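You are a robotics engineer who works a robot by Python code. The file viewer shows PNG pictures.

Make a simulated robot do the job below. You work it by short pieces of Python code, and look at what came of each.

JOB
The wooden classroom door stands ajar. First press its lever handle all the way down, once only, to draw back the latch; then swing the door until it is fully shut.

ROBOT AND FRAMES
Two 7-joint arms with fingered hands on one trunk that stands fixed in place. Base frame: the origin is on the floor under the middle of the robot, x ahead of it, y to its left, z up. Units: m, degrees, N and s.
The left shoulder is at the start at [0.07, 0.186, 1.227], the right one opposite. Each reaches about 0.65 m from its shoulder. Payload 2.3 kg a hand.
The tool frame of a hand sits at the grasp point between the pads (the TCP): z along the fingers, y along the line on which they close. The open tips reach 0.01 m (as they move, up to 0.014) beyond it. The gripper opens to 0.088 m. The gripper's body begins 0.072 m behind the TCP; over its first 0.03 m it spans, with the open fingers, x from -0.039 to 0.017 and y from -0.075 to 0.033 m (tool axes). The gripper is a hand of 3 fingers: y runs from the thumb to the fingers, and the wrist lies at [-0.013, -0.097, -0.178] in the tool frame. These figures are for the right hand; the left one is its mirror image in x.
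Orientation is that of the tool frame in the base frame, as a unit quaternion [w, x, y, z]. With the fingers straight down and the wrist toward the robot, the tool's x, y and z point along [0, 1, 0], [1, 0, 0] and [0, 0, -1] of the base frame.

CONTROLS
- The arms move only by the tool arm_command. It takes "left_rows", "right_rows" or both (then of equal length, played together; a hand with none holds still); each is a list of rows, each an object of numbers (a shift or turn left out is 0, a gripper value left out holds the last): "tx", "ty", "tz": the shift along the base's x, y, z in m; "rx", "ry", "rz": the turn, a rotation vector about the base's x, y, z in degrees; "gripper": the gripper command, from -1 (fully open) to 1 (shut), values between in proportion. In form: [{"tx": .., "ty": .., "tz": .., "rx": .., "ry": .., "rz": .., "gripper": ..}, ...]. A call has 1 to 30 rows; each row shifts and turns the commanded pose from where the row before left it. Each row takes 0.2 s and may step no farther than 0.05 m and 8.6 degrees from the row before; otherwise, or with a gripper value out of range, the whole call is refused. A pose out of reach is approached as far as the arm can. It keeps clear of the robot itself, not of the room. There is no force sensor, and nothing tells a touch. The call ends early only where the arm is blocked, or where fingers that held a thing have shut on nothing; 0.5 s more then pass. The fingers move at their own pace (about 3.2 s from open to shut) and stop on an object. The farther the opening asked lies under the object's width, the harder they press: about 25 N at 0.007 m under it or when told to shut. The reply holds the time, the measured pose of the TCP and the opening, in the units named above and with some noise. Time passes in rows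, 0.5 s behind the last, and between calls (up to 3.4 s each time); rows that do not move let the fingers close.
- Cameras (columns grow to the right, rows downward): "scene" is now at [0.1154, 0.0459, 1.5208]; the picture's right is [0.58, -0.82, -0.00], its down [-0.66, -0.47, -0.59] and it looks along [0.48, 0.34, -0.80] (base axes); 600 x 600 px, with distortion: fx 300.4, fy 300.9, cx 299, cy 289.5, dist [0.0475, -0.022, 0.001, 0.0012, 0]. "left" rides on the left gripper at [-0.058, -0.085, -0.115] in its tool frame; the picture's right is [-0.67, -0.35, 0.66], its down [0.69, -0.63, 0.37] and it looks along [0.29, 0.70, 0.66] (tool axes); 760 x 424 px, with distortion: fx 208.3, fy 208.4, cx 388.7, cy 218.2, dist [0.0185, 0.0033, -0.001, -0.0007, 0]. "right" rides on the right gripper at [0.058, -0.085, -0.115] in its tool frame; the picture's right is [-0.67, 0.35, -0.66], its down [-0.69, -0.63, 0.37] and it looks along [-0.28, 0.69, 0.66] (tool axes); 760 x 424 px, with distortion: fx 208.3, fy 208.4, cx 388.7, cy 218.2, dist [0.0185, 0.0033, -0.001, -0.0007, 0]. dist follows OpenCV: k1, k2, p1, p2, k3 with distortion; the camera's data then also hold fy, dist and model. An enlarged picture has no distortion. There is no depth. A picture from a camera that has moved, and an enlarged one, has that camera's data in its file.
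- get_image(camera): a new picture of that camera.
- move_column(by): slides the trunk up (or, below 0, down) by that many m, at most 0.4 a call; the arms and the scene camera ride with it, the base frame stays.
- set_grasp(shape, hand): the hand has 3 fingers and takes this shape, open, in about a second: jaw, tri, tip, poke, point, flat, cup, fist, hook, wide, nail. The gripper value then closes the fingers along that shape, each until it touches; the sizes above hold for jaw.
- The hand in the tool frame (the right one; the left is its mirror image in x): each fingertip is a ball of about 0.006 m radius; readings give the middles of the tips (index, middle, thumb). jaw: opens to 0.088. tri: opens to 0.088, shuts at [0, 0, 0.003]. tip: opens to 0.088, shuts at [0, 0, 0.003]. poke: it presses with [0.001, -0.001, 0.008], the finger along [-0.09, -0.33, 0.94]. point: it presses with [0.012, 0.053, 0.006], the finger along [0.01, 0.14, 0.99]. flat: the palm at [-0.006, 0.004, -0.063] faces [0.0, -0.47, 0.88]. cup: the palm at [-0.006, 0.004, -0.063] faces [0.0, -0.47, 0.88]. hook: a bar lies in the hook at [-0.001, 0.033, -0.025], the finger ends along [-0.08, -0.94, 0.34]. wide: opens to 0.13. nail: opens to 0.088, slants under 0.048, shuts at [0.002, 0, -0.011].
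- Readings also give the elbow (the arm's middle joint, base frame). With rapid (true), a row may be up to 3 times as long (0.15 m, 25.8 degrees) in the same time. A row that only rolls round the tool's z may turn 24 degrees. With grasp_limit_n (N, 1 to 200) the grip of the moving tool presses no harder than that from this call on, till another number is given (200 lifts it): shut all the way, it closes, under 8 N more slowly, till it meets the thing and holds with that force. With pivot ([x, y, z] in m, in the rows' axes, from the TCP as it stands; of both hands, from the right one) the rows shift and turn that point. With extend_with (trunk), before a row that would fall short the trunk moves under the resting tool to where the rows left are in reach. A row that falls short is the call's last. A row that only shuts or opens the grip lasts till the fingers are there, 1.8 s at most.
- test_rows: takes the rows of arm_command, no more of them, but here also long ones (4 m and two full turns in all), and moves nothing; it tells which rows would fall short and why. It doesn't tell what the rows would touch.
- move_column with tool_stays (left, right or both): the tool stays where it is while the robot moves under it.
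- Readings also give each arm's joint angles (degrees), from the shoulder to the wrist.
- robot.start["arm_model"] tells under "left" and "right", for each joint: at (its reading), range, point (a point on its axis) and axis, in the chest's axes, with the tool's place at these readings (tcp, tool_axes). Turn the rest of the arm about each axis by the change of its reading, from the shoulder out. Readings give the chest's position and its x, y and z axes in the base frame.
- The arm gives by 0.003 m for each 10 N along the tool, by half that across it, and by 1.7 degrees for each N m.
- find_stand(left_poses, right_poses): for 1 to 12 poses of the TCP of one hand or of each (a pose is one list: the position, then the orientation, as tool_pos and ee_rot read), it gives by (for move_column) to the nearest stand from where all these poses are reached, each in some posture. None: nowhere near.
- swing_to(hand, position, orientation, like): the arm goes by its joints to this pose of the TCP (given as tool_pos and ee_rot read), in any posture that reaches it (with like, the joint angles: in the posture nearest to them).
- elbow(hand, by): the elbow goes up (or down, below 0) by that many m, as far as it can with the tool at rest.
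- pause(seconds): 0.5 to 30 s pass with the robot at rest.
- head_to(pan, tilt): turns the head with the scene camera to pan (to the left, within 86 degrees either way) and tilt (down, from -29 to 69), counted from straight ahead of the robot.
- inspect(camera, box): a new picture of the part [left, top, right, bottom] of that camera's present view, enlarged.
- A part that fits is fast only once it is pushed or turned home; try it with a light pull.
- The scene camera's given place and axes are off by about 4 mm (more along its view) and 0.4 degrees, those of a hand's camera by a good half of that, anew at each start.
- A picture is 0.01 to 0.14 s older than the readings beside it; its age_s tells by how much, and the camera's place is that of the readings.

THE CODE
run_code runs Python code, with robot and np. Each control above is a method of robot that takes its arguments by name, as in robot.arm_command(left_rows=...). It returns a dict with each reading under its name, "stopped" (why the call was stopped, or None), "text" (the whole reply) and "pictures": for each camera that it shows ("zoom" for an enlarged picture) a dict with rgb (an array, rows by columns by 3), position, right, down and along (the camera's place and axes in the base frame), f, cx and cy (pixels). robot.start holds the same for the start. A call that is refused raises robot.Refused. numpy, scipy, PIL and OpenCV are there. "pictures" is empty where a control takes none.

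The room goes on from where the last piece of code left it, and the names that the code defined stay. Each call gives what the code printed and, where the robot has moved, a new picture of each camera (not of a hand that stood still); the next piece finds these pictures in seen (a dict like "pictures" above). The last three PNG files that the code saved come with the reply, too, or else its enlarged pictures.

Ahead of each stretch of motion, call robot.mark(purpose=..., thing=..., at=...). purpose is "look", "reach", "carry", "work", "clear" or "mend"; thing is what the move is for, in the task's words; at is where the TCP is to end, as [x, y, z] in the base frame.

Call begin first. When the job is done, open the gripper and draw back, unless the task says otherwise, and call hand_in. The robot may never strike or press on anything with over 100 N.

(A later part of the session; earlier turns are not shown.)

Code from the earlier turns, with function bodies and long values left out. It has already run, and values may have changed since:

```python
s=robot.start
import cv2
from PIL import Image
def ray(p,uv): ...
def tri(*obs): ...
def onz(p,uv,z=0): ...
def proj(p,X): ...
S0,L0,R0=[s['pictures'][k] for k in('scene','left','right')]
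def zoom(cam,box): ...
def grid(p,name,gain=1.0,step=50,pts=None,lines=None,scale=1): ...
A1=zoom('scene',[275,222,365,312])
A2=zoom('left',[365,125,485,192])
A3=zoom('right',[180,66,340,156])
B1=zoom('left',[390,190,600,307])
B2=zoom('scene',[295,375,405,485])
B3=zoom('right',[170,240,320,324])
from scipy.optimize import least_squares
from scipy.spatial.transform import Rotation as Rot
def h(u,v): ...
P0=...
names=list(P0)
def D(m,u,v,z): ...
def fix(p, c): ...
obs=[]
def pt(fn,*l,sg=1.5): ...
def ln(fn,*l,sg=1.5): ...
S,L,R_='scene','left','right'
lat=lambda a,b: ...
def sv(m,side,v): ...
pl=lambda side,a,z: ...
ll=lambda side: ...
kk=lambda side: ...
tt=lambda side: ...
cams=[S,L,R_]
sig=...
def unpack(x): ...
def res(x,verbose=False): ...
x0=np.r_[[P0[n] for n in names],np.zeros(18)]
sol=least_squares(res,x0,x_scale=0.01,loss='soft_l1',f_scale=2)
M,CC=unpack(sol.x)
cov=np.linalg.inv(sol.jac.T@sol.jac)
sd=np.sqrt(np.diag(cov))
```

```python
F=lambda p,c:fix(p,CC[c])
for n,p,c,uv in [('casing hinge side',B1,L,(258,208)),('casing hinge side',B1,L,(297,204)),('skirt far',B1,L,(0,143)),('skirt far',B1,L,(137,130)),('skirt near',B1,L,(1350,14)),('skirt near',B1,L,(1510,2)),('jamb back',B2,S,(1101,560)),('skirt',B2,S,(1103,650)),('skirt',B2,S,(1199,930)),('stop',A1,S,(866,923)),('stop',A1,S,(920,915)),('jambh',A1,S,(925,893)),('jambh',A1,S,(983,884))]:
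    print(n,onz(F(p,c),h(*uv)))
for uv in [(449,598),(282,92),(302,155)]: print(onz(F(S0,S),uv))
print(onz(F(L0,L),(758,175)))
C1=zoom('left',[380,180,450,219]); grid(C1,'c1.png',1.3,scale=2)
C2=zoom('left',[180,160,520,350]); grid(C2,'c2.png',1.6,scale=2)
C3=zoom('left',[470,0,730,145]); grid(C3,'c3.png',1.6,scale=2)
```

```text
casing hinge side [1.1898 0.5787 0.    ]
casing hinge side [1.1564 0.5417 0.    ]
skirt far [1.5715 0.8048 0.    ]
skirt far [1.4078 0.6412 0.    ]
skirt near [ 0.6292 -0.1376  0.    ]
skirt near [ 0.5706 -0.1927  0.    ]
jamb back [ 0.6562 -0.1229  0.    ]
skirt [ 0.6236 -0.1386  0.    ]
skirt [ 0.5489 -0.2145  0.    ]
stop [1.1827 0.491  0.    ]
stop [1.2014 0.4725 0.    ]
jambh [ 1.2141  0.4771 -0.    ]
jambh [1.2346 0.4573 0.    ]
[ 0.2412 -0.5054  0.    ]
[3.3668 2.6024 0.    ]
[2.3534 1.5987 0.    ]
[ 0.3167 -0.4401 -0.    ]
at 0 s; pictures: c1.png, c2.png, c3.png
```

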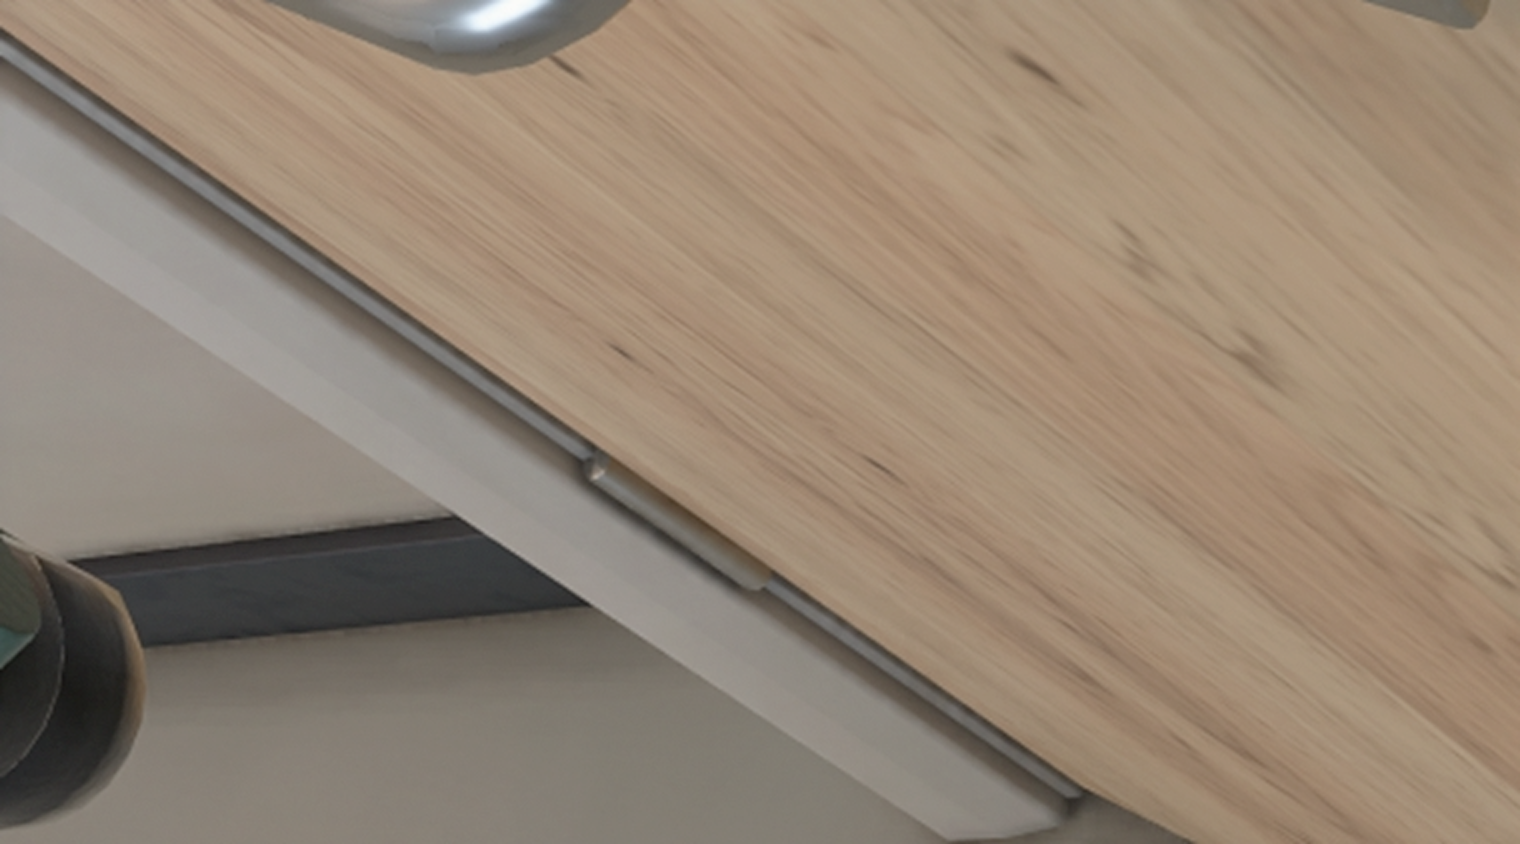

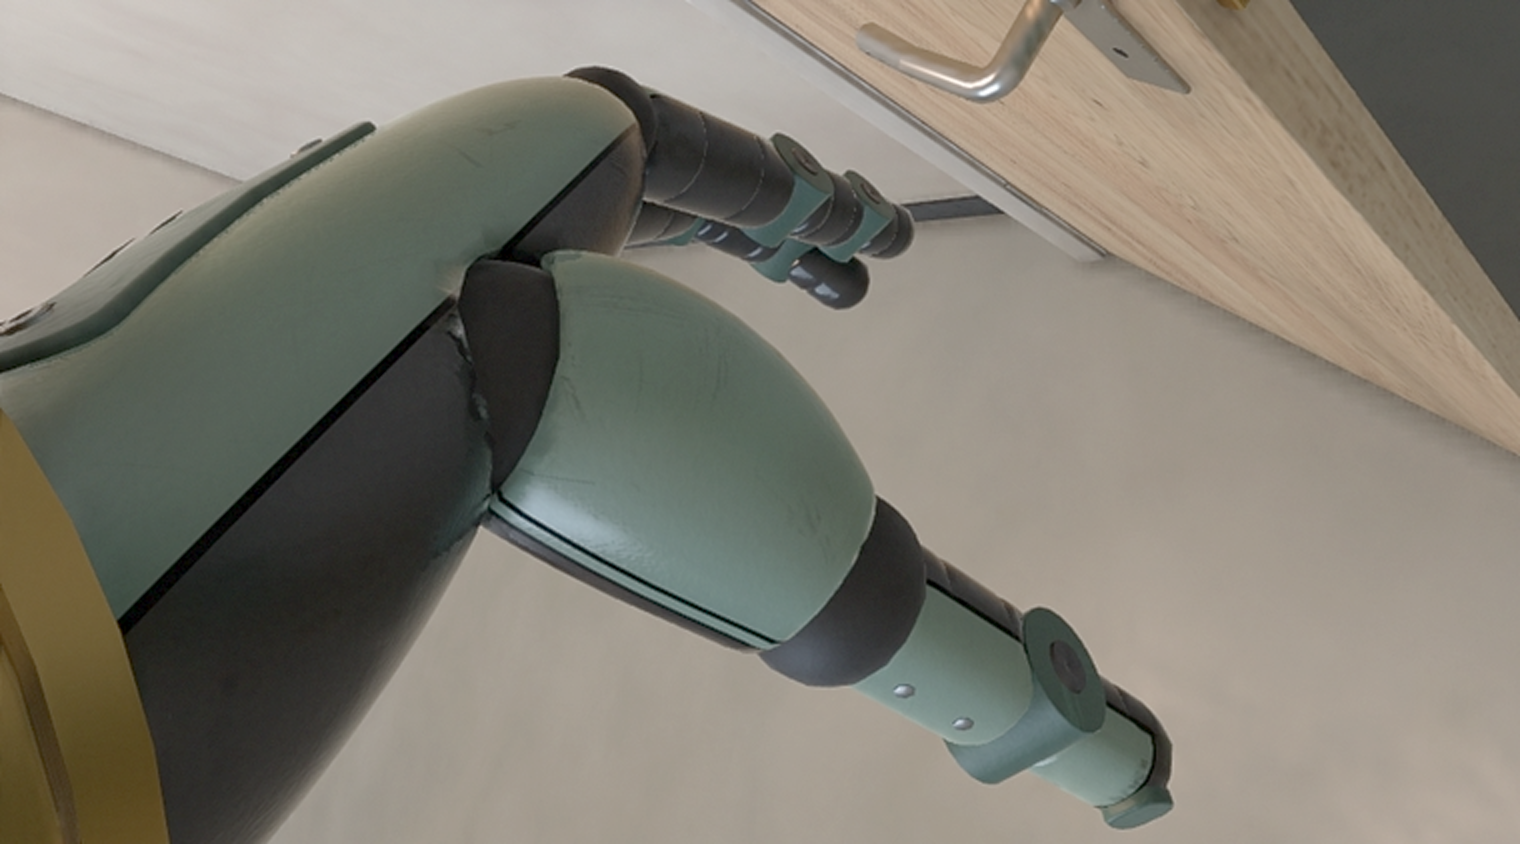

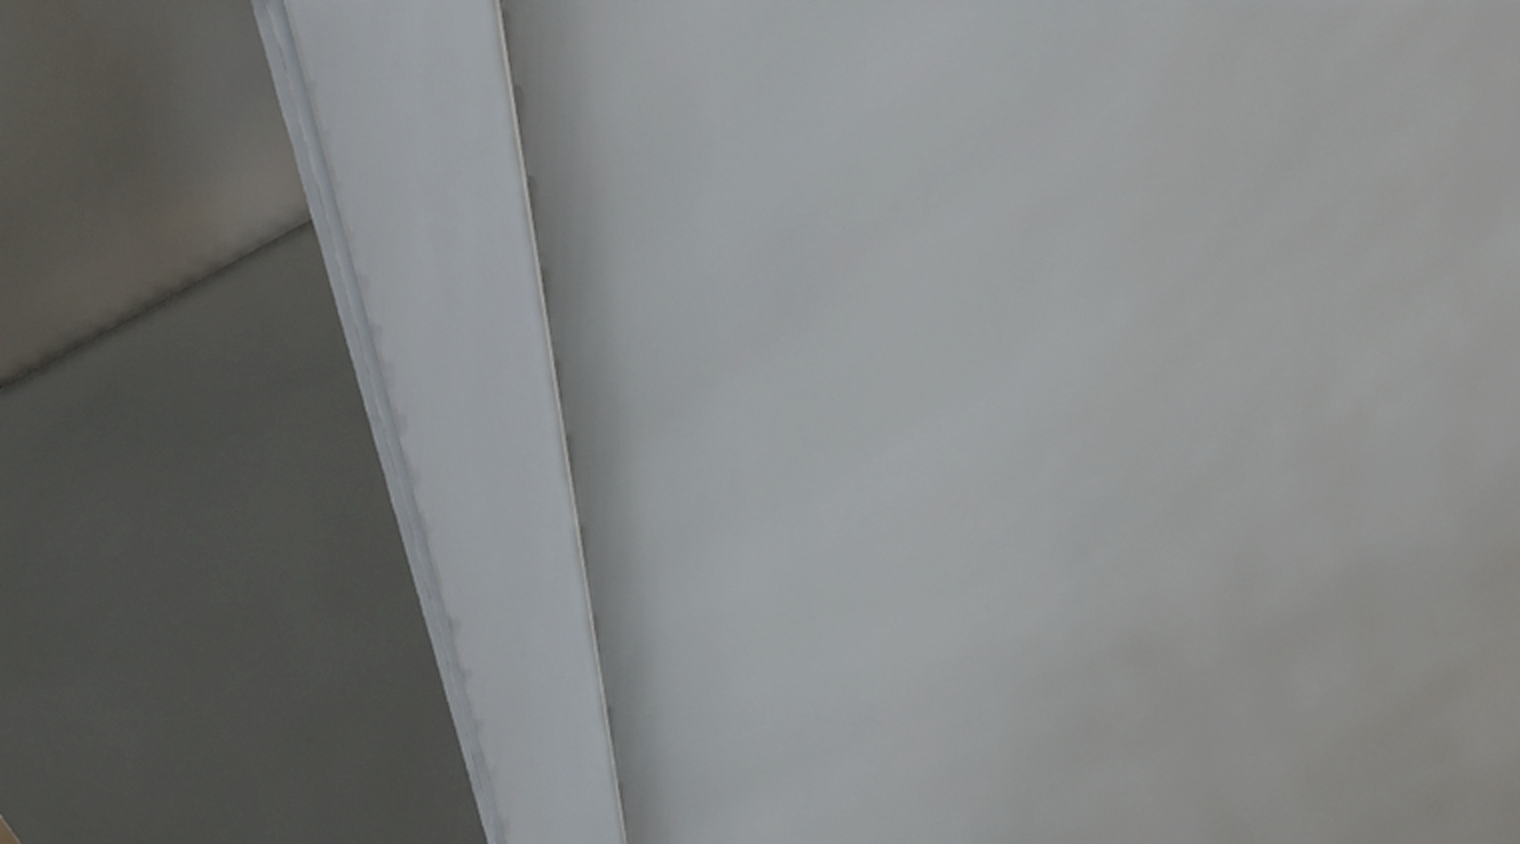

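```python
AM=s['arm_model']['left']
at=np.array(AM['at']);rng=np.array(AM['range']);PT=np.array(AM['point']);AX=np.array(AM['axis'])
CH=np.array(s['chest position']);CA=np.array(s['chest axes']).T
def fk(q,dz=0,allp=False):
    Rm=np.eye(3);t=np.zeros(3);ps=[]
    for i in range(7):
        ps.append(Rm@PT[i]+t)
        Ri=Rot.from_rotvec(AX[i]/np.linalg.norm(AX[i])*np.radians(q[i]-at[i])).as_matrix()
        t=t+Rm@(PT[i]-Ri@PT[i]);Rm=Rm@Ri
    c=CH+[0,0,dz]
    p=c+CA@(Rm@np.array(AM['tcp'])+t);Rt=CA@Rm@np.array(AM['tool_axes']).T
    return (p,Rt,[c+CA@x for x in ps]) if allp else (p,Rt)
print(fk(at,0,True))
def ik(p,Rt,q0,dz=0,w=2e-5):
    def f(q):
        a,b=fk(q,dz);return np.r_[a-p,0.2*Rot.from_matrix(b@Rt.T).as_rotvec(),w*(q-q0)]
    r=least_squares(f,np.clip(q0,rng[:,0]+1,rng[:,1]-1),bounds=(rng[:,0],rng[:,1]),x_scale=30,max_nfev=60)
    return r.x,np.linalg.norm(r.fun[:6])
up=np.array([0,0,1.])
HG=D(M,M['W']+0.003,0.003,0);print('hinge',HG)
def rv(a,deg): return Rot.from_rotvec(np.array(a)*np.radians(deg)).as_matrix()
def gpose(al,be,phi,psi,r=0.075,back=0):
    U=np.array([np.cos(M['th']),np.sin(M['th']),0]);V=np.cross(up,U)
    Rt=np.array([U,up,-V]).T
    Rt=rv(U,be)@rv(up,al)@Rt
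    sp=D(M,M['us'],M['hh'],M['zs']);p=sp+r*U-0.0013*V-back*Rt[:,2]
    Rl=rv(V,phi);p=sp+Rl@(p-sp);Rt=Rl@Rt
    Rd=rv(up,psi);return HG+Rd@(p-HG),Rd@Rt
print(gpose(30,10,0,0),gpose(30,10,45,25))
sh=np.array([0.07,0.186,1.227])
for al in(15,25,35,45):
  for be in(0,15,30):
    o=[]
    for phi,psi,b in[(0,0,.06),(0,0,0),(45,0,0),(45,12,0),(45,25,0),(0,25,0)]:
        p,Rt=gpose(al,be,phi,psi,back=b);w=p+Rt@[0.013,-0.097,-0.178];o.append(w)
    o=np.array(o)
    print(al,be,'wrist z',o[[1,2],2],[np.round(np.linalg.norm(o-sh-[0,0,dz],axis=1),3) for dz in(0,-0.1,-0.2)])
print(max(np.linalg.norm(fk([90,0,0,e,0,0,0],0,True)[2][5]-sh) for e in range(2,40,2)))
print([(e,round(np.linalg.norm(fk([90,0,0,e,0,0,0],0,True)[2][5]-sh),3)) for e in range(2,140,10)])
```

```text
(array([0.2238, 0.3446, 1.1739]), array([[ 0.0004,  1.    ,  0.0021],
       [ 1.    , -0.0004,  0.0006],
       [ 0.0006,  0.0021, -1.    ]]), [array([0.0695, 0.1318, 1.2275]), array([0.0695, 0.1855, 1.2274]), array([0.1042, 0.1732, 1.2853]), array([0.1858, 0.1669, 1.4248]), array([0.173 , 0.2361, 1.4132]), array([0.1266, 0.3572, 1.3515]), array([0.1597, 0.3572, 1.3077])])
hinge [1.1571 0.5293 0.    ]
(array([0.5305, 0.3582, 1.0208]), array([[ 0.6449,  0.0595,  0.7619],
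       [ 0.7593, -0.1631, -0.6299],
       [ 0.0868,  0.9848, -0.1504]])) (array([0.646 , 0.0939, 0.9677]), array([[ 0.1277,  0.615 ,  0.7782],
       [ 0.8247,  0.37  , -0.4278],
       [-0.551 ,  0.6964, -0.4599]]))
15 0 wrist z [0.9238 0.9228] [array([0.587, 0.578, 0.517, 0.461, 0.493, 0.538]), array([0.542, 0.532, 0.465, 0.402, 0.439, 0.489]), array([0.513, 0.503, 0.431, 0.362, 0.402, 0.456])]
15 15 wrist z [0.9724 0.9573] [array([0.564, 0.56 , 0.531, 0.465, 0.48 , 0.501]), array([0.529, 0.523, 0.488, 0.415, 0.432, 0.459]), array([0.512, 0.502, 0.462, 0.385, 0.404, 0.435])]
15 30 wrist z [1.0244 0.994 ] [array([0.539, 0.541, 0.545, 0.475, 0.481, 0.474]), array([0.516, 0.512, 0.511, 0.435, 0.441, 0.44 ]), array([0.511, 0.502, 0.494, 0.416, 0.422, 0.428])]
25 0 wrist z [0.9238 0.944 ] [array([0.552, 0.552, 0.486, 0.433, 0.475, 0.525]), array([0.504, 0.504, 0.435, 0.375, 0.423, 0.474]), array([0.473, 0.472, 0.404, 0.338, 0.391, 0.441])]
25 15 wrist z [0.9702 0.9769] [array([0.529, 0.534, 0.5  , 0.436, 0.461, 0.488]), array([0.492, 0.494, 0.458, 0.387, 0.416, 0.444]), array([0.472, 0.472, 0.436, 0.36 , 0.391, 0.419])]
25 30 wrist z [1.0202 1.0122] [array([0.504, 0.515, 0.515, 0.446, 0.461, 0.46 ]), array([0.478, 0.483, 0.482, 0.408, 0.424, 0.424]), array([0.471, 0.471, 0.468, 0.391, 0.408, 0.41 ])]
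35 0 wrist z [0.9238 0.9638] [array([0.518, 0.526, 0.455, 0.408, 0.463, 0.518]), array([0.467, 0.476, 0.406, 0.351, 0.415, 0.466]), array([0.433, 0.442, 0.377, 0.318, 0.387, 0.432])]
35 15 wrist z [0.9667 0.9942] [array([0.496, 0.509, 0.469, 0.409, 0.448, 0.481]), array([0.454, 0.466, 0.428, 0.362, 0.406, 0.435]), array([0.432, 0.442, 0.409, 0.338, 0.385, 0.409])]
35 30 wrist z [1.0134 1.0272] [array([0.471, 0.49 , 0.484, 0.419, 0.446, 0.452]), array([0.44 , 0.455, 0.452, 0.381, 0.411, 0.415]), array([0.431, 0.441, 0.441, 0.368, 0.399, 0.399])]
45 0 wrist z [0.9238 0.9816] [array([0.485, 0.502, 0.425, 0.387, 0.459, 0.517]), array([0.43 , 0.449, 0.377, 0.333, 0.414, 0.465]), array([0.393, 0.413, 0.351, 0.303, 0.39 , 0.431])]
45 15 wrist z [0.962  1.0087] [array([0.464, 0.486, 0.439, 0.387, 0.442, 0.482]), array([0.418, 0.44 , 0.399, 0.341, 0.402, 0.435]), array([0.392, 0.413, 0.381, 0.32 , 0.385, 0.407])]
45 30 wrist z [1.0043 1.0386] [array([0.44 , 0.468, 0.453, 0.395, 0.437, 0.453]), array([0.404, 0.429, 0.421, 0.358, 0.404, 0.413]), array([0.391, 0.412, 0.412, 0.347, 0.395, 0.395])]
0.4417153165890348
[(2, np.float64(0.44)), (12, np.float64(0.442)), (22, np.float64(0.44)), (32, np.float64(0.435)), (42, np.float64(0.427)), (52, np.float64(0.415)), (62, np.float64(0.4)), (72, np.float64(0.382)), (82, np.float64(0.362)), (92, np.float64(0.338)), (102, np.float64(0.312)), (112, np.float64(0.284)), (122, np.float64(0.253)), (132, np.float64(0.221))]
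at 0 s; pictures: none, as the robot has not moved
```

```python
def q2R(q): return Rot.from_quat([q[1],q[2],q[3],q[0]]).as_matrix()
def R2q(R):
    q=Rot.from_matrix(R).as_quat();return [float(q[3]),float(q[0]),float(q[1]),float(q[2])]
def mkrows(p0,R0_,poses,grip=None):
    rows=[]
    for i,(p,R) in enumerate(poses):
        d=p-p0;w=np.degrees(Rot.from_matrix(R@R0_.T).as_rotvec())
        row=dict(zip(['tx','ty','tz','rx','ry','rz'],[float(v) for v in np.r_[d,w]]))
        if grip is not None: row['gripper']=float(grip[i] if np.ndim(grip) else grip)
        rows.append(row);p0,R0_=p,R
    return rows
al,be=50,10
keys=[gpose(al,be,0,0,back=0.09),gpose(al,be,0,0)]+[gpose(al,be,f,0) for f in(15,30,45)]+[gpose(al,be,45,f) for f in(5,10,15,20,26)]+[gpose(al,be,f,26) for f in(30,15,0)]+[gpose(al,be,0,26,back=0.1)]
print(robot.find_stand(left_poses=[list(map(float,p))+R2q(R) for p,R in keys[1:13]])['text'])
pL,RL=np.array(s['left_tool_pos']),q2R(s['left_ee_rot'])
for dz in(-0.15,-0.2,-0.25):
    r=robot.test_rows(left_rows=mkrows(pL,RL,[(p-[0,0,dz],R) for p,R in keys]))
    print(dz,r['text'])
print({k:v for k,v in r.items() if k!='text'})
from scipy.spatial.transform import Slerp
def interp(a,b,n,ease=False):
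    sl=Slerp([0,1],Rot.from_matrix([a[1],b[1]]));ts=np.linspace(0,1,n+1)[1:]
    if ease: ts=0.5*ts+0.5*(0.5-0.5*np.cos(np.pi*ts))
    return [(a[0]+(b[0]-a[0])*t,sl(min(t,1)).as_matrix()) for t in ts]
dz=-0.2;q=at.copy();off=RL.T@(pL-fk(at)[0])
for p,R in interp((pL+[0,0,dz],RL),keys[0],6)+keys[1:]:
    q,e=ik(p-R@off,R,q,dz);ps=fk(q,dz,True)[2]
    print(np.round(q),round(e,4),'elbow',ps[3],'wrist',ps[5],'tcp',p)
```

```text
by: -0.3
-0.15 every row is in reach
left fingertips at the last pose, as now bent (base frame): [[0.577, 0.078, 1.229], [0.576, 0.092, 1.232], [0.563, 0.095, 1.133]]
-0.2 every row is in reach
left fingertips at the last pose, as now bent (base frame): [[0.577, 0.078, 1.279], [0.576, 0.092, 1.282], [0.563, 0.095, 1.183]]
-0.25 left hand would fall short: row 10 (row 10: the arm would meet the robot's body; short by 0.053 m and 5.0 degrees; another posture of the arm reaches the last pose; with extend_with the robot looks for a place from which the rows are in reach)
left fingertips at the last pose, as now bent (base frame): [[0.577, 0.078, 1.329], [0.576, 0.092, 1.332], [0.563, 0.095, 1.233]]
{'stopped': None, 'left hand would fall short': "row 10 (row 10: the arm would meet the robot's body; short by 0.053 m and 5.0 degrees; another posture of the arm reaches the last pose; with extend_with the robot looks for a place from which the rows are in reach)", 'left fingertips at the last pose, as now bent (base frame)': [[0.577, 0.078, 1.329], [0.576, 0.092, 1.332], [0.563, 0.095, 1.233]], 'pictures': {}}
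[ 154.   -3.  -89.  131. -102.   84.   51.] 0.0 elbow [0.1706 0.1964 1.2336] wrist [0.1241 0.3766 1.1312] tcp [0.2649 0.3537 0.9822]
[157.   6. -82. 129. -92.  87.  43.] 0.0 elbow [0.1586 0.2328 1.234 ] wrist [0.1305 0.3968 1.102 ] tcp [0.3011 0.3606 0.9919]
[159.  17. -74. 124. -84.  91.  35.] 0.0 elbow [0.1515 0.274  1.2231] wrist [0.1481 0.4174 1.0665] tcp [0.3374 0.3674 1.0017]
[158.  29. -63. 115. -78.  95.  28.] 0.0 elbow [0.1504 0.3154 1.199 ] wrist [0.1781 0.4378 1.0276] tcp [0.3737 0.3743 1.0114]
[152.  42. -50. 102. -74.  99.  24.] 0.0 elbow [0.1567 0.351  1.161 ] wrist [0.2209 0.4568 0.9884] tcp [0.41   0.3812 1.0211]
[136.  51. -29.  82. -71. 103.  25.] 0.0 elbow [0.1775 0.3711 1.1096] wrist [0.276  0.4739 0.9521] tcp [0.4462 0.3881 1.0308]
[115.  42. -10.  64. -59.  94.  29.] 0.0 elbow [0.2298 0.3431 1.0758] wrist [0.3603 0.444  0.942 ] tcp [0.5305 0.3582 1.0208]
[124.  41. -18.  74. -61.  86.  36.] 0.0 elbow [0.2221 0.3396 1.1036] wrist [0.3429 0.4377 0.9591] tcp [0.5281 0.3573 1.0014]
[131.  37. -26.  82. -64.  77.  47.] 0.0 elbow [0.2169 0.3306 1.1278] wrist [0.3303 0.4331 0.9803] tcp [0.5211 0.3548 0.9833]
[136.  32. -32.  86. -69.  70.  61.] 0.0 elbow [0.2149 0.3171 1.1475] wrist [0.3233 0.4305 1.0043] tcp [0.5099 0.3507 0.9677]
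[138.  21. -26. 100. -52.  65.  49.] 0.0 elbow [0.2258 0.2785 1.1681] wrist [0.3351 0.3582 1.0044] tcp [0.5279 0.2949 0.9677]
[137.  10. -18. 106. -31.  62.  41.] 0.0 elbow [0.2398 0.2312 1.175 ] wrist [0.3531 0.2872 1.0044] tcp [0.5507 0.241  0.9677]
[134.  -3. -10. 103. -10.  56.  36.] 0.0 elbow [0.2499 0.1791 1.1698] wrist [0.3772 0.2181 1.0044] tcp [0.5782 0.1892 0.9677]
[130. -15.  -7.  91.  11.  46.  29.] 0.0 elbow [0.2553 0.1305 1.1512] wrist [0.4073 0.1513 1.0044] tcp [0.61   0.1401 0.9677]
[118. -23.  -7.  64.  46.  33.   1.] 0.0 elbow [0.2668 0.0988 1.1075] wrist [0.4509 0.075  1.0043] tcp [0.6537 0.085  0.9677]
[113. -23. -11.  60.  39.  45.  -1.] 0.0 elbow [0.2741 0.1    1.088 ] wrist [0.4561 0.0804 0.9803] tcp [0.662  0.0936 0.9833]
[106. -23. -17.  54.  35.  55.  -4.] 0.0 elbow [0.2812 0.1035 1.0638] wrist [0.4655 0.09   0.9591] tcp [0.6672 0.099  1.0014]
[ 98. -20. -23.  44.  31.  62. -10.] 0.0 elbow [0.2881 0.1149 1.0359] wrist [0.4783 0.1034 0.942 ] tcp [0.6689 0.1008 1.0208]
[124. -23.   0.  95.  24.  91.  -8.] 0.0 elbow [0.2567 0.096  1.1264] wrist [0.3796 0.0922 0.9532] tcp [0.5702 0.0896 1.0319]
at 0 s; pictures: scene
```

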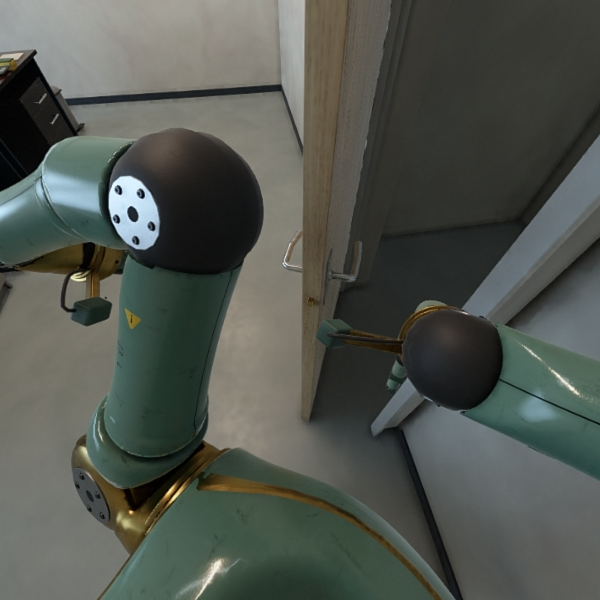

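```python
pR,RR=np.array(s['right_tool_pos']),q2R(s['right_ee_rot'])
def camat(pic,p0,Ra,p,R):
    q=dict(pic);dR=R@Ra.T;q['position']=p+dR@(pic['position']-p0)
    for k in('right','down','along'): q[k]=dR@pic[k]
    return q
al,be=48,10
tg=[D(M,0,-0.02,1.0),gpose(al,be,0,0)[0],np.array([0.6,-0.03,1.0]),gpose(al,be,45,25)[0]]
for P,yaw,til in[((0.35,-0.13,1.0),0,0),((0.35,-0.13,1.0),25,0),((0.35,-0.13,1.0),35,-10),((0.35,-0.13,1.0),45,-10)]:
    R=rv(up,yaw)@rv([0,1,0],til)@RR;P=np.array(P);c=camat(R0,pR,RR,P,R)
    print(yaw,til,c['position'],[np.round(proj(c,t)) for t in tg],'wrist',P+R@[-0.013,-0.097,-0.178])
    print(robot.test_rows(right_rows=mkrows(pR,RR,[(P+[0,0,0.2],R)]))['text'][:150])
for phi in(0,25,45,55):
    p,R=gpose(al,be,phi,25);c=p+R@[-0.058,-0.085,-0.115]
    print(phi,'left cam',c,'to casing plane',(0.614-(c[0]-c[1]))/2**.5,'wrist',p+R@[0.013,-0.097,-0.178])
c=camat(L0,pL,RL,*gpose(al,be,0,0,back=0.07));print([np.round(proj(c,t)) for t in tg])
```

```text
0 0 [ 0.2667 -0.0717  1.1166] [array([-440., -778.]), array([ -575., -1374.]), array([398.,  78.]), array([337.,  15.])] wrist [ 0.2533 -0.1427  1.1782]
every row is in reach
right fingertips at the last pose, as now bent (base frame): [[0.398, -0.126, 1.199], [0.399, -0.14, 1.198], [0.299, -0.131, 1.2
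25 0 [ 0.2499 -0.1124  1.1166] [array([ 259., -102.]), array([ 303., -141.]), array([447., 139.]), array([413.,  92.])] wrist [ 0.2677 -0.1824  1.1782]
every row is in reach
right fingertips at the last pose, as now bent (base frame): [[0.391, -0.106, 1.199], [0.398, -0.118, 1.198], [0.304, -0.152, 1.
35 -10 [ 0.2328 -0.1409  1.1004] [array([305.,   2.]), array([338., -10.]), array([440., 177.]), array([409., 140.])] wrist [ 0.2539 -0.2128  1.1586]
every row is in reach
right fingertips at the last pose, as now bent (base frame): [[0.386, -0.099, 1.207], [0.395, -0.11, 1.206], [0.309, -0.159, 1.1
45 -10 [ 0.2365 -0.1611  1.1004] [array([344.,  41.]), array([375.,  35.]), array([455., 199.]), array([427., 163.])] wrist [ 0.2698 -0.2283  1.1586]
every row is in reach
right fingertips at the last pose, as now bent (base frame): [[0.38, -0.093, 1.207], [0.391, -0.102, 1.206], [0.314, -0.166, 1.1
0 left cam [0.5397 0.0555 0.9429] to casing plane 0.09177552996320547 wrist [0.4726 0.1235 0.9476]
25 left cam [0.5197 0.0355 0.971 ] to casing plane 0.09175750541282861 wrist [0.4539 0.1048 0.975 ]
45 left cam [0.511  0.0268 1.0006] to casing plane 0.09174964759233994 wrist [0.4461 0.097  1.0034]
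55 left cam [0.5095 0.0252 1.0165] to casing plane 0.09174828258047067 wrist [0.4448 0.0957 1.0186]
[array([612., 103.]), array([444., 273.]), array([707., 113.]), array([643., 209.])]
at 0 s; pictures: scene
```

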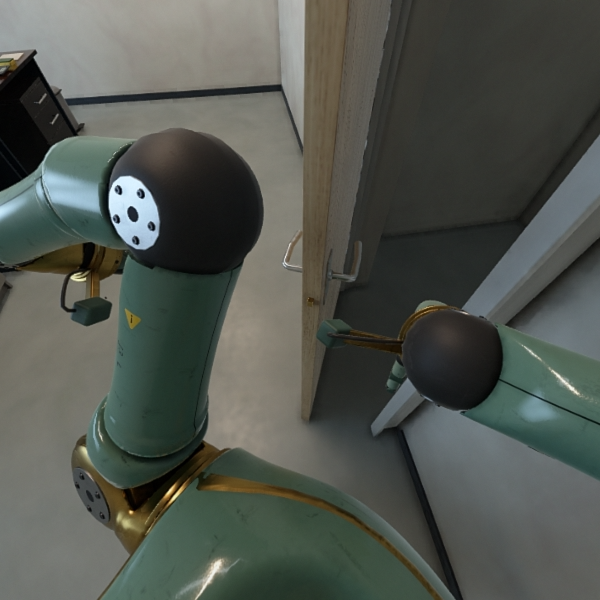

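```python
G=gpose(al,be,0,0)
robot.mark(purpose='reach',thing='lever handle of the door',at=[float(v) for v in G[0]])
r=robot.move_column(by=-0.2);print(r['text'])
def cur(r,hd='left'): return np.array(r[hd+'_tool_pos']),q2R(r[hd+'_ee_rot'])
pre=gpose(al,be,0,0,back=0.05)
Rgoal=(np.array([0.35,-0.13,1.0]),rv(up,38)@rv([0,1,0],-10)@RR)
# curved path: turn while moving, end along the fingers
n=18;a=cur(r);sl=Slerp([0,1],Rot.from_matrix([a[1],pre[1]]));c1=pre[0]-0.08*pre[1][:,2]
ts=np.linspace(0,1,n+1)[1:];ts=0.5*ts+0.5*(0.5-0.5*np.cos(np.pi*ts))
pathL=[((1-t)**2*a[0]+2*t*(1-t)*c1+t*t*pre[0],sl(min(1,t)).as_matrix()) for t in ts]
rowsL=mkrows(*a,pathL,grip=np.linspace(-1,-0.1,n));rowsR=mkrows(*cur(r,'right'),interp(cur(r,'right'),Rgoal,n,True))
print(max(np.linalg.norm([w['rx'],w['ry'],w['rz']]) for w in rowsL))
print(robot.test_rows(left_rows=rowsL,right_rows=rowsR)['text'])
```

```text
time_s: 3.0
left_tool_pos: [0.2279, 0.3486, 0.9722]
left_ee_rot: [0.001, 0.707, 0.707, -0.001]
left_gripper_width: 0.0874
left_shape: jaw
left_fingertips: [[-0.005, 0.0487, 0.0026], [0.0089, 0.0496, 0.0026], [-0.0001, -0.0506, 0.0009]]
left_joint angles: [149.0, -10.2, -94.4, 132.3, -111.6, 81.6, 58.7]
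left_elbow: [0.1853, 0.1699, 1.2249]
right_tool_pos: [0.3266, 0.0322, 0.9804]
right_ee_rot: [0.0, 0.707, 0.707, -0.001]
right_gripper_width: 0.0878
right_shape: jaw
right_fingertips: [[0.0049, 0.0489, 0.0023], [-0.0091, 0.0498, 0.0034], [0.0002, -0.0502, 0.0009]]
right_joint angles: [152.7, 3.5, 69.9, 110.4, 109.6, 65.3, -82.0]
right_elbow: [0.182, -0.1772, 1.2276]
trunk travel left (down, up): [-0.585, 0.255]
chest position: [0.0037, 0.0023, 1.0258]
chest axes: [[1.0, 0.0, -0.0029], [0.0, 1.0, -0.0017], [0.0029, 0.0017, 1.0]]
head pan, tilt: [35.4, 53.3]
6.217008767914155
every row is in reach
left fingertips at the last pose, as now bent (base frame): [[0.486, 0.36, 1.074], [0.492, 0.373, 1.077], [0.481, 0.381, 0.978]]
right fingertips at the last pose, as now bent (base frame): [[0.384, -0.096, 1.006], [0.394, -0.107, 1.005], [0.311, -0.161, 0.99]]
at 3 s; pictures: scene, right, left
```

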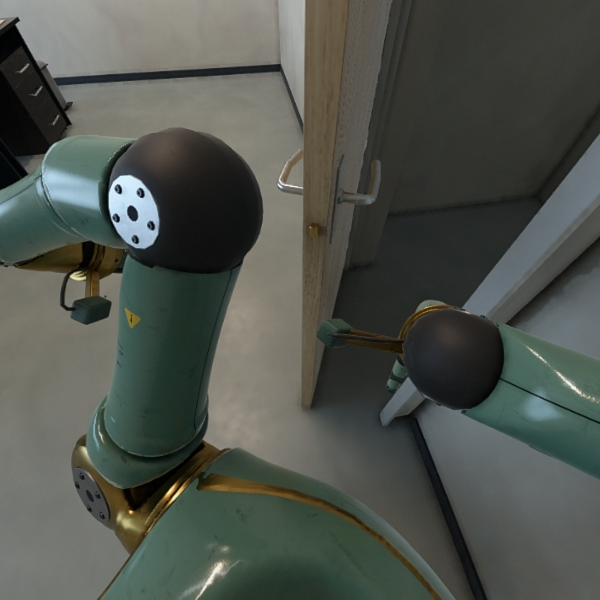

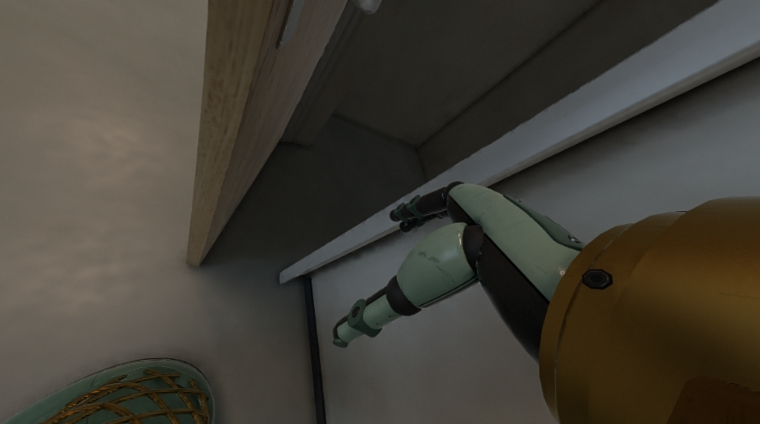

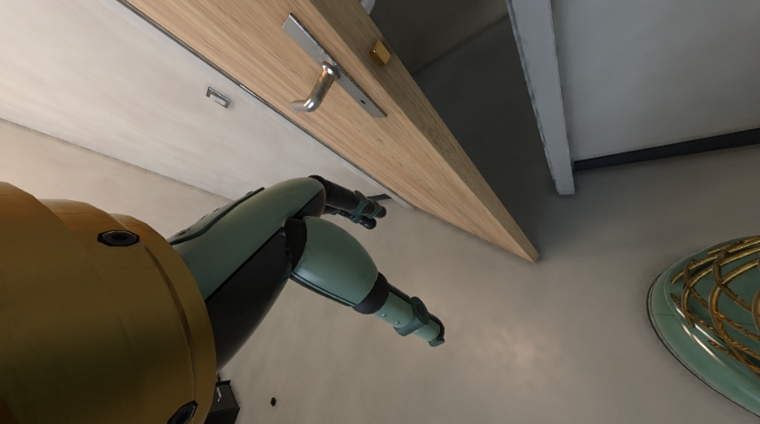

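```python
def model_lines(m,phi=0,psi=0):
    U=np.array([np.cos(m['th']),np.sin(m['th']),0]);V=np.cross(up,U);ls=[]
    for side in(1,-1):
        sp=D(m,m['us'],0,m['zs'])
        ls.append([sp+rv(V,phi)@(x-sp) for x in[D(m,m['us'],sv(m,side,0),m['zs']),D(m,m['us'],sv(m,side,m['hh']),m['zs']),kk(side)(m),tt(side)(m)]])
    ls.append([pl(1,a,z)(m) for a,z in[(-1,'pz1'),(1,'pz1'),(1,'pz0'),(-1,'pz0'),(-1,'pz1')]])
    ls.append([lat(a,b)(m) for a,b in[(1,1),(1,-1),(-1,-1),(-1,1),(1,1)]])
    ls.append([D(m,0,0,1.5),D(m,0,0,m['zb']),D(m,m['W'],0,m['zb']),D(m,m['W'],0,1.5)])
    ls.append([D(m,0,-m['T'],1.5),D(m,0,-m['T'],m['zb']),D(m,0,0,m['zb'])])
    ls=[[HG+rv(up,psi)@(x-HG) for x in l] for l in ls]
    ls.append([np.array([m['jx'],m['jy'],0]),np.array([m['jx'],m['jy'],1.5])])
    return ls
E1=zoom('left',[230,5,440,122]);grid(F(E1,L),'e1.png',1.2,lines=model_lines(M),scale=2)
r=robot.arm_command(left_rows=rowsL,right_rows=rowsR);print(r['text'])
cmd=pathL[-1]
def err(r):
    p,R=cur(r);print('pos err mm',np.round(1000*(p-cmd[0]),1),'rot err deg',np.round(np.degrees(Rot.from_matrix(R@cmd[1].T).as_rotvec()),2),'width',r['left_gripper_width'],'tips',r['left_fingertips'],'stopped',r['stopped'])
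err(r)
```

```text
time_s: 7.9
left_tool_pos: [0.4826, 0.3745, 1.0286]
left_ee_rot: [0.523, 0.644, 0.378, 0.41]
left_gripper_width: 0.0493
left_shape: jaw
left_fingertips: [[-0.005, 0.0299, 0.0038], [0.0088, 0.0312, 0.0028], [-0.0002, -0.0296, 0.0032]]
left_joint angles: [126.3, 44.4, -24.3, 75.0, -62.0, 102.8, 30.3]
left_elbow: [0.2095, 0.3498, 1.1041]
right_tool_pos: [0.3488, -0.1308, 1.0006]
right_ee_rot: [0.04, 0.436, 0.896, 0.079]
right_gripper_width: 0.0878
right_shape: jaw
right_fingertips: [[0.0049, 0.0489, 0.0023], [-0.0091, 0.0498, 0.0034], [0.0002, -0.0502, 0.0009]]
right_joint angles: [150.5, 67.2, 61.9, 130.3, 105.0, 54.9, -153.2]
right_elbow: [0.1334, -0.3876, 1.116]
left joints allow a turn about the tool's z of: [70.0, -130.0]
right joints allow a turn about the tool's z of: [340.0, -10.0]
trunk travel left (down, up): [-0.585, 0.255]
chest position: [0.0038, 0.0004, 1.0268]
chest axes: [[1.0, 0.0, -0.0038], [0.0, 1.0, -0.0009], [0.0038, 0.0009, 1.0]]
head pan, tilt: [35.4, 53.3]
pos err mm [-1.7 -1.9  2. ] rot err deg [ 0.2  -0.09  0.01] width 0.0493 tips [[-0.005, 0.0299, 0.0038], [0.0088, 0.0312, 0.0028], [-0.0002, -0.0296, 0.0032]] stopped None
at 8 s; pictures: scene, right, left, e1.png
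```

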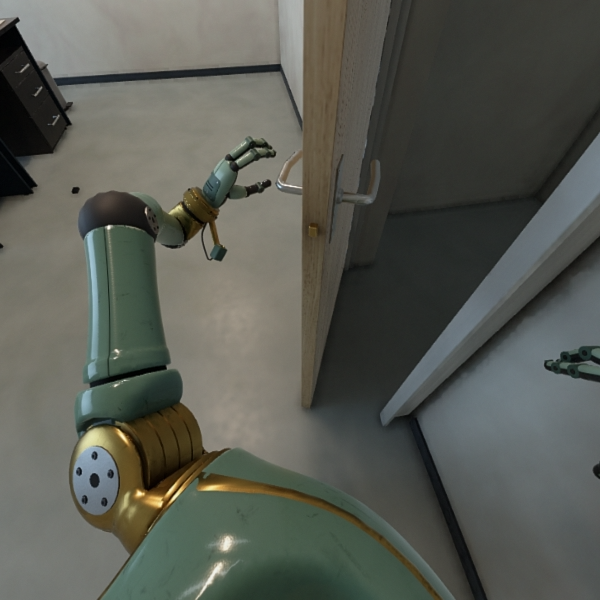

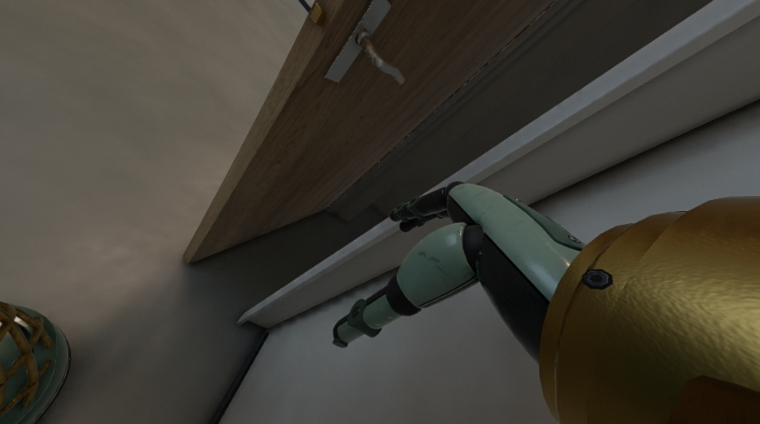

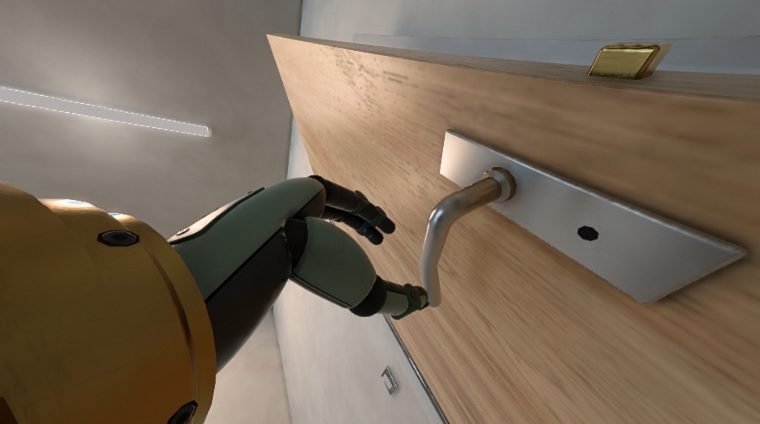

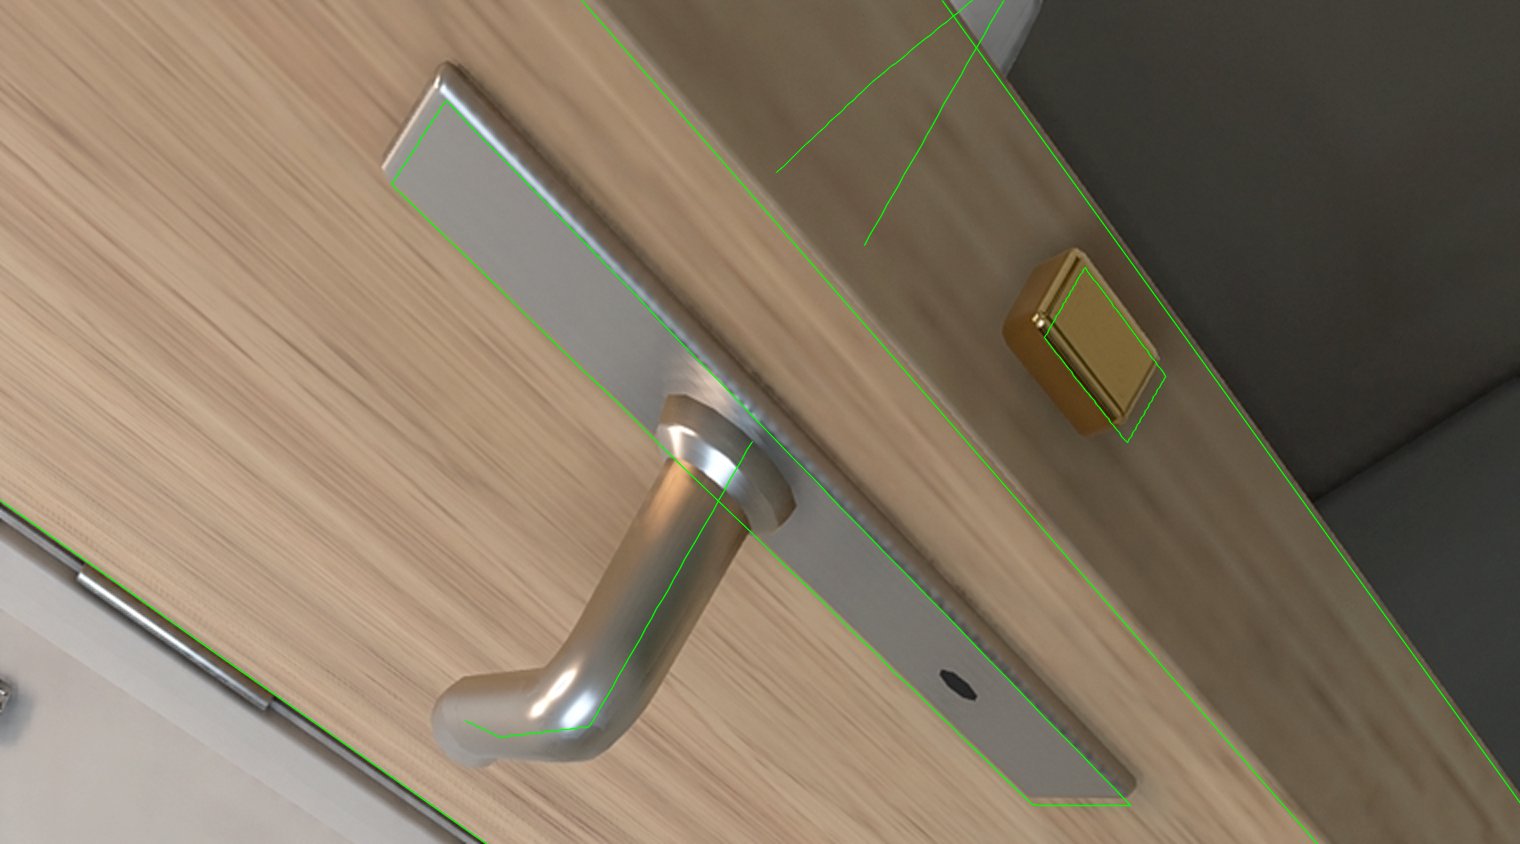

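```python
def tips(r):
    p,R=cur(r);return [p+R@np.array(t) for t in r['left_fingertips']]
G1=zoom('left',[340,30,760,330]);grid(F(G1,L),'g1.png',1.2,lines=model_lines(M),pts=tips(r),scale=2)
G2=zoom('scene',[225,110,385,270]);grid(F(G2,S),'g2.png',1.3,lines=model_lines(M),pts=tips(r),scale=2)
G3=zoom('right',[270,0,440,95]);grid(F(G3,R_),'g3.png',1.8,lines=model_lines(M),scale=2)
print(G1['rgb'].shape,G1['f'],G2['f'],G3['f'])
p,R=cur(r);print(R.T@(G1['position']-p), RL.T@(L0['position']-pL))
for i in range(4):
    g=robot.get_image(camera='left');print(list(g.keys()),g['pictures']['left']['position'])
```

```text
(422, 760, 3) 297.3 1130.3 943.8
[-0.0594 -0.0858 -0.1128] [-0.0576 -0.0863 -0.1145]
['stopped', 'text', 'taken', 'pictures'] [0.3509 0.3754 0.9494]
['stopped', 'text', 'taken', 'pictures'] [0.3509 0.3754 0.9494]
['stopped', 'text', 'taken', 'pictures'] [0.3509 0.3754 0.9494]
['stopped', 'text', 'taken', 'pictures'] [0.3509 0.3754 0.9494]
at 8 s; pictures: g1.png, g2.png, g3.png
```

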